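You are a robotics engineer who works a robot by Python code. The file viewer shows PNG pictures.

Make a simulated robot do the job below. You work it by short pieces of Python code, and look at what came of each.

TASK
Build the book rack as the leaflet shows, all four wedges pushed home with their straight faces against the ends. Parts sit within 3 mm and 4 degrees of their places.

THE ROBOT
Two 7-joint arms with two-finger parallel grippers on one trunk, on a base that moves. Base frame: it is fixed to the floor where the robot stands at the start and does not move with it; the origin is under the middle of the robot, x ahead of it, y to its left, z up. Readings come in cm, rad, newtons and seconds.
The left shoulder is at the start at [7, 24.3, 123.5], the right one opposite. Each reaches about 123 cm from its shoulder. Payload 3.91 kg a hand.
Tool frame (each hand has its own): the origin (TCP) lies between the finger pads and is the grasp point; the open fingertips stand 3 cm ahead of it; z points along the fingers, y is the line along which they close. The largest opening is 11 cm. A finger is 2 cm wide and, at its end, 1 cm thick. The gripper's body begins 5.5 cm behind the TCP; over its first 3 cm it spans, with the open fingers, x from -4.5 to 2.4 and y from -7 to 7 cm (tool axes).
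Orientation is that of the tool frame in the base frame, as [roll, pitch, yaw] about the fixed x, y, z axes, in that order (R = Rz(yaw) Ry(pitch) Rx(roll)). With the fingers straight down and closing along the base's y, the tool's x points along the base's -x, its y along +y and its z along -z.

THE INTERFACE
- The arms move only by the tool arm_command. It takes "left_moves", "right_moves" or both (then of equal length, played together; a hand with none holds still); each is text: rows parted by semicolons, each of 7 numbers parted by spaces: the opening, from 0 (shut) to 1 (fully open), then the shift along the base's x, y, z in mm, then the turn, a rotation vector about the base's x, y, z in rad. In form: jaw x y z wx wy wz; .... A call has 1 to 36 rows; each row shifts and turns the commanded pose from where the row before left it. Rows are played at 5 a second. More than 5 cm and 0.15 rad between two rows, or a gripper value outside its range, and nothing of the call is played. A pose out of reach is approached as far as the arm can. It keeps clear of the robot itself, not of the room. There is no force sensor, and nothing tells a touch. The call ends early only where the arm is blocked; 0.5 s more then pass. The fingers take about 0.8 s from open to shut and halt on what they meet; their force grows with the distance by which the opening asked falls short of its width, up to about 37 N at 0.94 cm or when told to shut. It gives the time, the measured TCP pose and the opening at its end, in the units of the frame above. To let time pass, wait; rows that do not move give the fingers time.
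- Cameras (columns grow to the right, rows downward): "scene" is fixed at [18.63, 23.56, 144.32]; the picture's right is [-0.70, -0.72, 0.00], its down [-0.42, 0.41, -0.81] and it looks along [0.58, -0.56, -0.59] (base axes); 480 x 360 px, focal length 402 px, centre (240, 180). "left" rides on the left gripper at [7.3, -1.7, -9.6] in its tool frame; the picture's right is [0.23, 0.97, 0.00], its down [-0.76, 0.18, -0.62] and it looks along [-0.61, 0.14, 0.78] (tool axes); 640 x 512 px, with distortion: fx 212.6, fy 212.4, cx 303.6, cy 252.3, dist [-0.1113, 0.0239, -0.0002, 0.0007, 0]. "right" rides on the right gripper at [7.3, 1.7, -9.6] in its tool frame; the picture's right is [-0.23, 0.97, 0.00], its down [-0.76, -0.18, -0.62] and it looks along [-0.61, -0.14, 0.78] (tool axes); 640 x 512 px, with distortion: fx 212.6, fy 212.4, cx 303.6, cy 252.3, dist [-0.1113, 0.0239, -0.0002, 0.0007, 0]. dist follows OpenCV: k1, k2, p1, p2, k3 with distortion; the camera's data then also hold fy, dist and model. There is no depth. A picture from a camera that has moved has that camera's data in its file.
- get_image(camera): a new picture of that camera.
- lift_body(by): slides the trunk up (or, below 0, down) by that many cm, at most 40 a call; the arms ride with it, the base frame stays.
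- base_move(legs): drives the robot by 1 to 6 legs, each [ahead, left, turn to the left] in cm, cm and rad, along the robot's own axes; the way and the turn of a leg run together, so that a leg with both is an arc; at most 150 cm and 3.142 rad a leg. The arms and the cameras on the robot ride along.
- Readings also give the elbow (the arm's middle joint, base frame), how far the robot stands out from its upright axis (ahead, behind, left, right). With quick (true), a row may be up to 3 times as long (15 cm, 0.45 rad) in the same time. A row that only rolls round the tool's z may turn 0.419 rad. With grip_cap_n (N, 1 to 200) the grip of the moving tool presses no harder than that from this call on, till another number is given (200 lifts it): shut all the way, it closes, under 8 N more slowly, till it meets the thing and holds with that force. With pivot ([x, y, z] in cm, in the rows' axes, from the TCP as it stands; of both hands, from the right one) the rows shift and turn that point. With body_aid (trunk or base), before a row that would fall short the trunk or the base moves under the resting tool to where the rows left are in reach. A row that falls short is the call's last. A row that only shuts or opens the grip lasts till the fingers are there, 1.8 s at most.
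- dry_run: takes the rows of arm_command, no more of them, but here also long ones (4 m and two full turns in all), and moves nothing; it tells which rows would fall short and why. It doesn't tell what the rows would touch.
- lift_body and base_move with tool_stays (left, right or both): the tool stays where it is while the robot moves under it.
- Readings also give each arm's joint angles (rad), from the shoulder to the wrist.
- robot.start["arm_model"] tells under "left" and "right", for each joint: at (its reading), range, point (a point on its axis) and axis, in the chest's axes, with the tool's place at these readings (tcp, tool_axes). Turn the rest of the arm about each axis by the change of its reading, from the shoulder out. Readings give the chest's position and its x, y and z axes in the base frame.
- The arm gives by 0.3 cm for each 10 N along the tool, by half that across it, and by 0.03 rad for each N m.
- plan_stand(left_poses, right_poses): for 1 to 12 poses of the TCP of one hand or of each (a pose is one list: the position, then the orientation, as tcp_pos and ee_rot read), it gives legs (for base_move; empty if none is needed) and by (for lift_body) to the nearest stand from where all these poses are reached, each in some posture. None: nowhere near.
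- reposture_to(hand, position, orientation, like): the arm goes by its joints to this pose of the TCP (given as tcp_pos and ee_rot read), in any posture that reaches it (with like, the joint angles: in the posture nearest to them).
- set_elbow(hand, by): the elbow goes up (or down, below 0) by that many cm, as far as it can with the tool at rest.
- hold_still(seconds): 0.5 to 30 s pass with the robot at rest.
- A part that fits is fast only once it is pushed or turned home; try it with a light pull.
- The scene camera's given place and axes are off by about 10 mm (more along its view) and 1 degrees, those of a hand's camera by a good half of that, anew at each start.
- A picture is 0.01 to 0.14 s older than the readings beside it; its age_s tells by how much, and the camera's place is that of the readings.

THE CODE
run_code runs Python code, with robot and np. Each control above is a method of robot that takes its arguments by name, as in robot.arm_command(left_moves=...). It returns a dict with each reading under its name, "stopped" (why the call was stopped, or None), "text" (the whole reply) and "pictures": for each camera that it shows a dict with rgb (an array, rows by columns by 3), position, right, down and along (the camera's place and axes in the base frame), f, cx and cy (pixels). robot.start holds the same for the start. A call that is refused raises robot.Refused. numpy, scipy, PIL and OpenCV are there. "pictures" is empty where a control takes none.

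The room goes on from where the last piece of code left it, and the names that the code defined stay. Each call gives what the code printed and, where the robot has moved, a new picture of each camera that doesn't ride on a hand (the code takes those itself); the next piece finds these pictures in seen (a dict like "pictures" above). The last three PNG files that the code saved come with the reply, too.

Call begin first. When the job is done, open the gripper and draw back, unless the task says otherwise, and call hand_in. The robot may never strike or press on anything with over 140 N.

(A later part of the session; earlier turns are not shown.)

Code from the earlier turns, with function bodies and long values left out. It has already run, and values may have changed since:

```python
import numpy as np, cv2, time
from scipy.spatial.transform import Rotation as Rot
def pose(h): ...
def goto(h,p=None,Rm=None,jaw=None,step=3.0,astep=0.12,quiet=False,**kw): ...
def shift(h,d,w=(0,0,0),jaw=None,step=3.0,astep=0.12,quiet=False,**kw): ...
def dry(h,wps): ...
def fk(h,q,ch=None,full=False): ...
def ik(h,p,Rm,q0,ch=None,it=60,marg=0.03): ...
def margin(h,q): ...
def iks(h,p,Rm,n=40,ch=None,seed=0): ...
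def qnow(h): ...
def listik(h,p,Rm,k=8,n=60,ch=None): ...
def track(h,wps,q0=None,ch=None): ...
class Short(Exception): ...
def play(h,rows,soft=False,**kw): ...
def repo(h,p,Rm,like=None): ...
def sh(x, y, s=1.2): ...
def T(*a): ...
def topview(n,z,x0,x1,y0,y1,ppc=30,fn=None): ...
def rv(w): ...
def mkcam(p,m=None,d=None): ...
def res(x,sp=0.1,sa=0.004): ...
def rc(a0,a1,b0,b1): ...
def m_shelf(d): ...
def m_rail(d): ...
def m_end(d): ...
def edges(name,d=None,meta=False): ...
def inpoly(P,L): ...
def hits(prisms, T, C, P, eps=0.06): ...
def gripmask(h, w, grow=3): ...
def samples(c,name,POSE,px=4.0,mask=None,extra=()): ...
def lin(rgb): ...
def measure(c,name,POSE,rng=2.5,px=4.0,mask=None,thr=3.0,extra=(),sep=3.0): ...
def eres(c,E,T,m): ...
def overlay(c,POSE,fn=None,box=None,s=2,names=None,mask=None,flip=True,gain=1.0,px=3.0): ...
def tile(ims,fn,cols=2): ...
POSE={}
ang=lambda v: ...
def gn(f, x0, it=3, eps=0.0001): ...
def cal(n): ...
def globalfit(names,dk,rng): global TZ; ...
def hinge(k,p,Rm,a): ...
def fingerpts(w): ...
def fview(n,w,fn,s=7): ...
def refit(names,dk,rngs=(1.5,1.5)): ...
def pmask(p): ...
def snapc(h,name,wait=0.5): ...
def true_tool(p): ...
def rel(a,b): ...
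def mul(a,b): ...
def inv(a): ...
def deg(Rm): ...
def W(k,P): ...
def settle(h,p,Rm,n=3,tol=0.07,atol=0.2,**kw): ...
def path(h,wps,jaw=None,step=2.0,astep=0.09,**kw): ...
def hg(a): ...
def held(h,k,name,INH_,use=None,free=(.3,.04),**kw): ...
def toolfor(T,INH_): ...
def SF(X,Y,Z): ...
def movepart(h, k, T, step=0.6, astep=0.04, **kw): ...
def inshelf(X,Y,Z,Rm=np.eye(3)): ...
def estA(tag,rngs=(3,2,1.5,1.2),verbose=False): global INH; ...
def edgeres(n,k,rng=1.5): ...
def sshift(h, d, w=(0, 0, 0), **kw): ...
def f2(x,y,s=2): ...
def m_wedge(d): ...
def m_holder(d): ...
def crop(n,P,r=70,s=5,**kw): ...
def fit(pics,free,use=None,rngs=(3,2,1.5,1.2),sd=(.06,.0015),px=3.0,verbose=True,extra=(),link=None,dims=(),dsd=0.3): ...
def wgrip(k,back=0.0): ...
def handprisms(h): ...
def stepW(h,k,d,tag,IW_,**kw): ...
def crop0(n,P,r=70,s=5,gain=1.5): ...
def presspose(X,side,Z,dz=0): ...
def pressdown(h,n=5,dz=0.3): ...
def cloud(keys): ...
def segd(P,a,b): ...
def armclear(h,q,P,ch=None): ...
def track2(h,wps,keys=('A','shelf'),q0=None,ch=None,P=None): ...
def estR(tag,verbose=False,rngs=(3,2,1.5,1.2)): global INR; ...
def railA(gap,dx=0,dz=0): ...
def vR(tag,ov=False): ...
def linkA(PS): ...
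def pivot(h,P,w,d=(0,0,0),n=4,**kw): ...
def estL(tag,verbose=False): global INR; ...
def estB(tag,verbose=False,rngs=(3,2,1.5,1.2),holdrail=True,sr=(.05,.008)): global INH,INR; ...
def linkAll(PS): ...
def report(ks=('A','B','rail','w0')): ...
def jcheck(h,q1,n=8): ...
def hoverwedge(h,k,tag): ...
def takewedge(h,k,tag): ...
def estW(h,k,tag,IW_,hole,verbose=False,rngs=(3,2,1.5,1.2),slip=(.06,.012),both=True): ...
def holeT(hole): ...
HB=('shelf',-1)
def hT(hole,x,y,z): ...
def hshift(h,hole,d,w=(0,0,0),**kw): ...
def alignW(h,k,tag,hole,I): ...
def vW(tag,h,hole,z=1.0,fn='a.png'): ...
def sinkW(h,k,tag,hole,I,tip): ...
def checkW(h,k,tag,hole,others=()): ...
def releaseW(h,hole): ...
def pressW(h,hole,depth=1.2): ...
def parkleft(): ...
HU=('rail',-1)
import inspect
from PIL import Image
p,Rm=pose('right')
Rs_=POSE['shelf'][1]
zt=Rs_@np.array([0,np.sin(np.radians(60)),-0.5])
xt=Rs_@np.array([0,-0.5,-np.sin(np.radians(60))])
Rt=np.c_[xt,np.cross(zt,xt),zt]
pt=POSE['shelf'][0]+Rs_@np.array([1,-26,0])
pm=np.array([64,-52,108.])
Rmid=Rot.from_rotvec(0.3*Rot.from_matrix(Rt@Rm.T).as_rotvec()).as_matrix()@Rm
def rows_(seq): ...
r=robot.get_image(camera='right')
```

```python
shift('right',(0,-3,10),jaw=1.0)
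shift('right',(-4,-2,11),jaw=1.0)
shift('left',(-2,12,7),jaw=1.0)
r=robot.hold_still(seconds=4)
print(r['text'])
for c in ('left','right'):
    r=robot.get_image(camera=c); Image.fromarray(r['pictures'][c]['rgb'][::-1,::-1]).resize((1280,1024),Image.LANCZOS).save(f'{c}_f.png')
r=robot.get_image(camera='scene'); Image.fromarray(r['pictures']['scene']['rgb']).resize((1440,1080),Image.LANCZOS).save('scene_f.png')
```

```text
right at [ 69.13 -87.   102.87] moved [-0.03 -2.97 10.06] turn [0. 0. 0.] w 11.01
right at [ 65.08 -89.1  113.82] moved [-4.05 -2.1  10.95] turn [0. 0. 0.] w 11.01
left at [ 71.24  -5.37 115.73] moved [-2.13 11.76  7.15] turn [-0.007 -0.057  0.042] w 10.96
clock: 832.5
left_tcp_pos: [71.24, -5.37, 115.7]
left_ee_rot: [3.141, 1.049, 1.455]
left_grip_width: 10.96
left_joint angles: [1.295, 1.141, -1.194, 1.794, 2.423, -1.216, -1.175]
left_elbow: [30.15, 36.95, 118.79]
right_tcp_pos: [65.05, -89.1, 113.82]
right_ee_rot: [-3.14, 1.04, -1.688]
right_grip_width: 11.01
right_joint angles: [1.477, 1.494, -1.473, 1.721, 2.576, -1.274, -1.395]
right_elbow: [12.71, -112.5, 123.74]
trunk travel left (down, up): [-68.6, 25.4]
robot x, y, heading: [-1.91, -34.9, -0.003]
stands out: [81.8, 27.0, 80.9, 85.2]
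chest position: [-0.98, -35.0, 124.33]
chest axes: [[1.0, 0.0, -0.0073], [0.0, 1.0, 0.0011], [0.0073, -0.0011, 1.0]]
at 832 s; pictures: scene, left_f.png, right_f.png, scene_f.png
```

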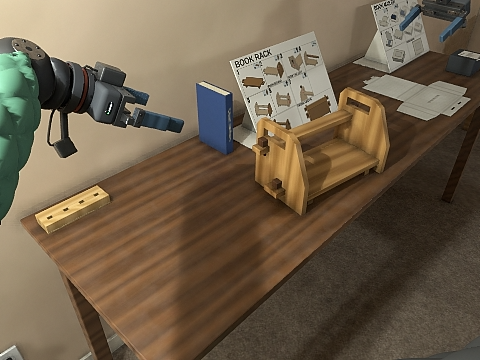

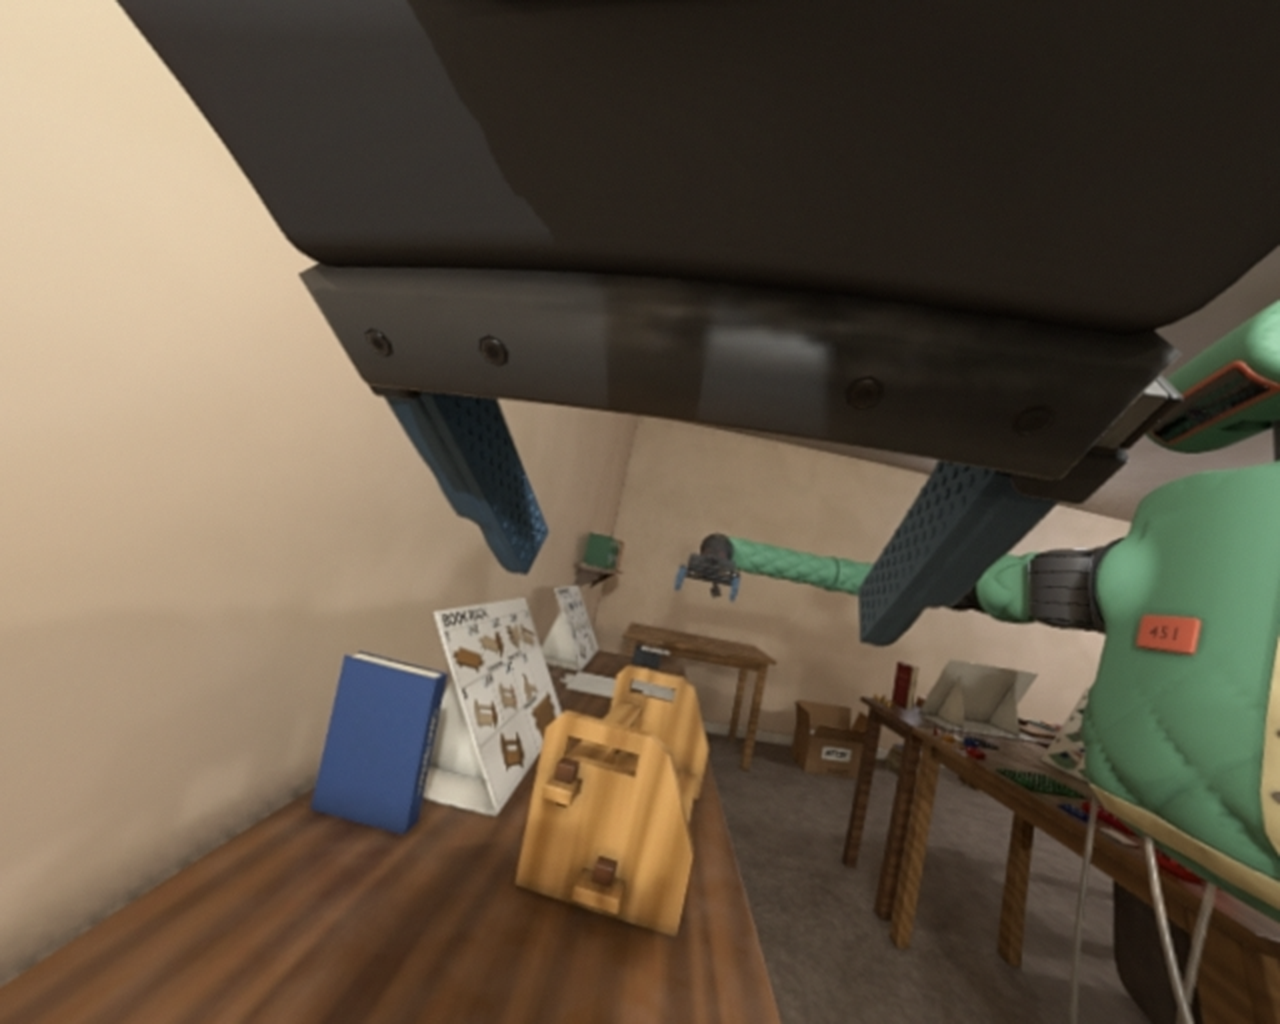

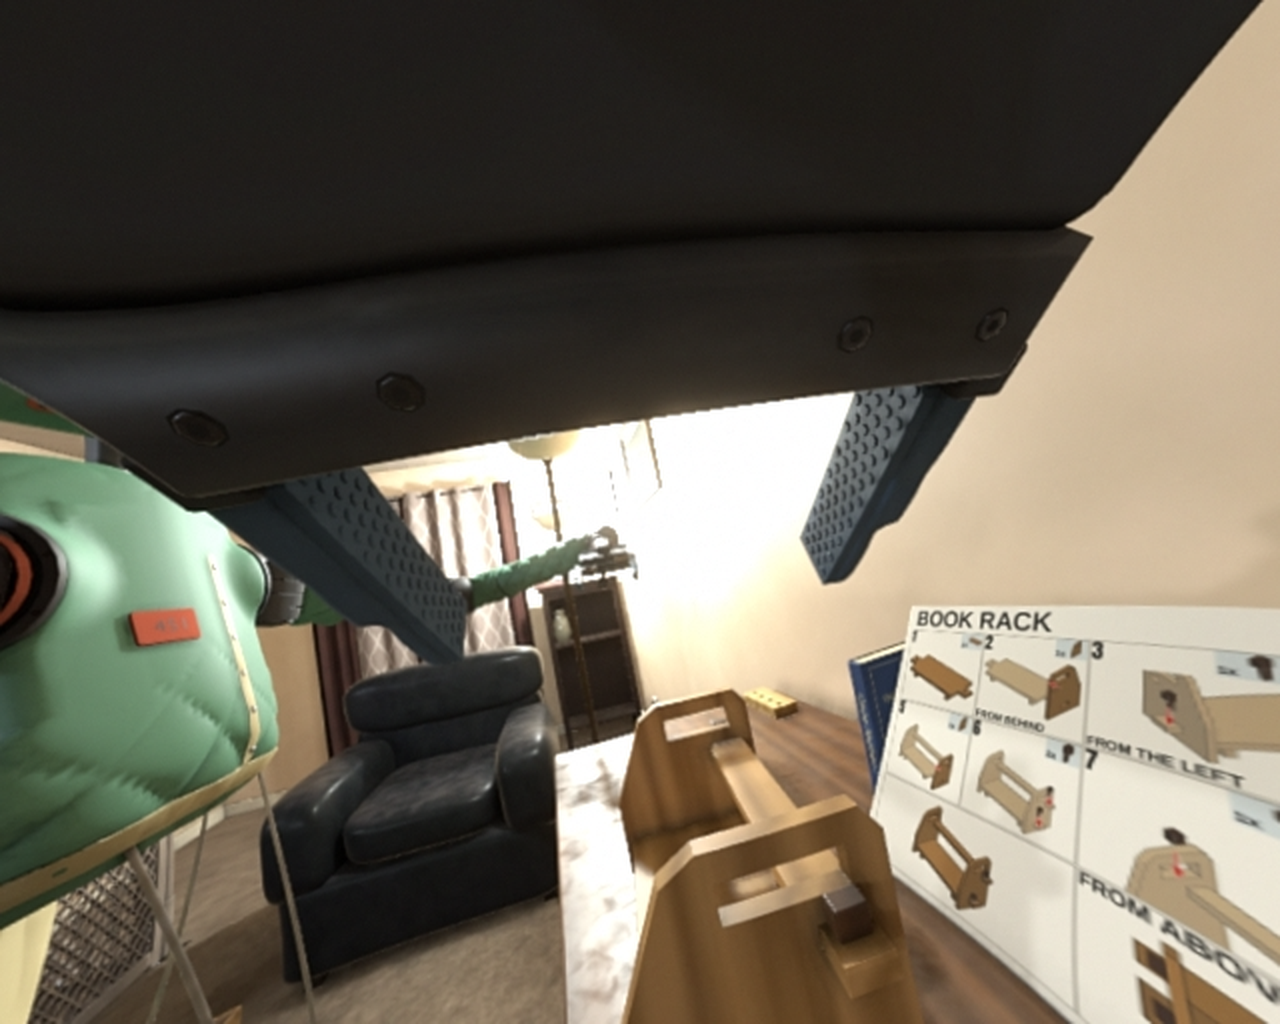

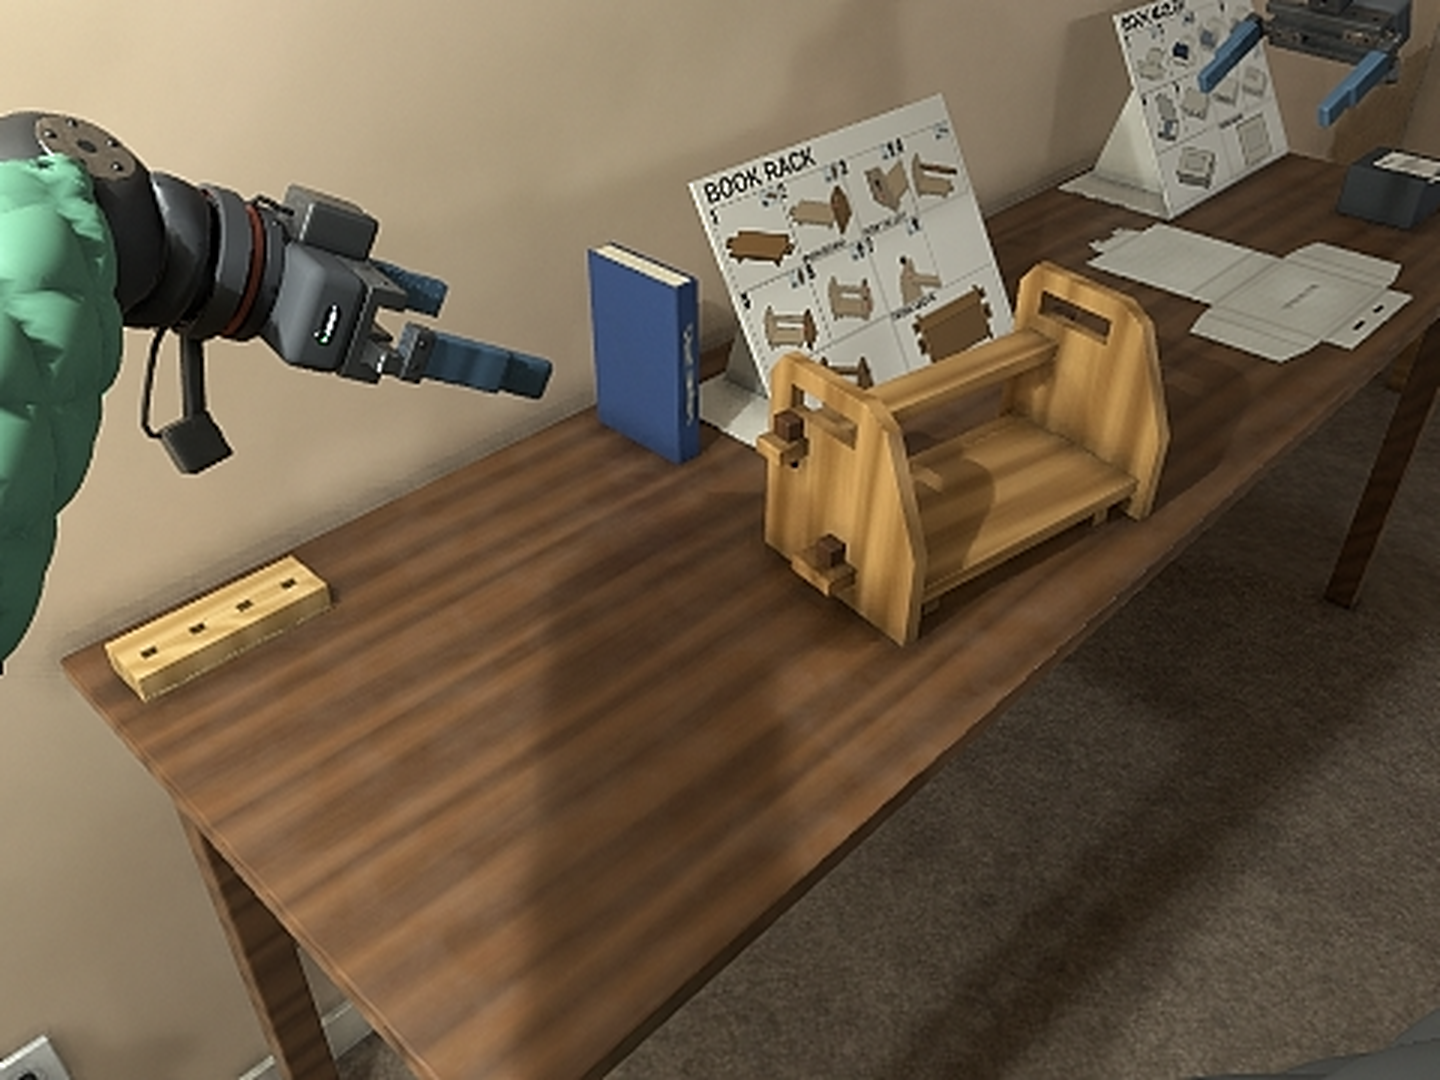

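Request:
hand_in()

```text
Handed in.
```

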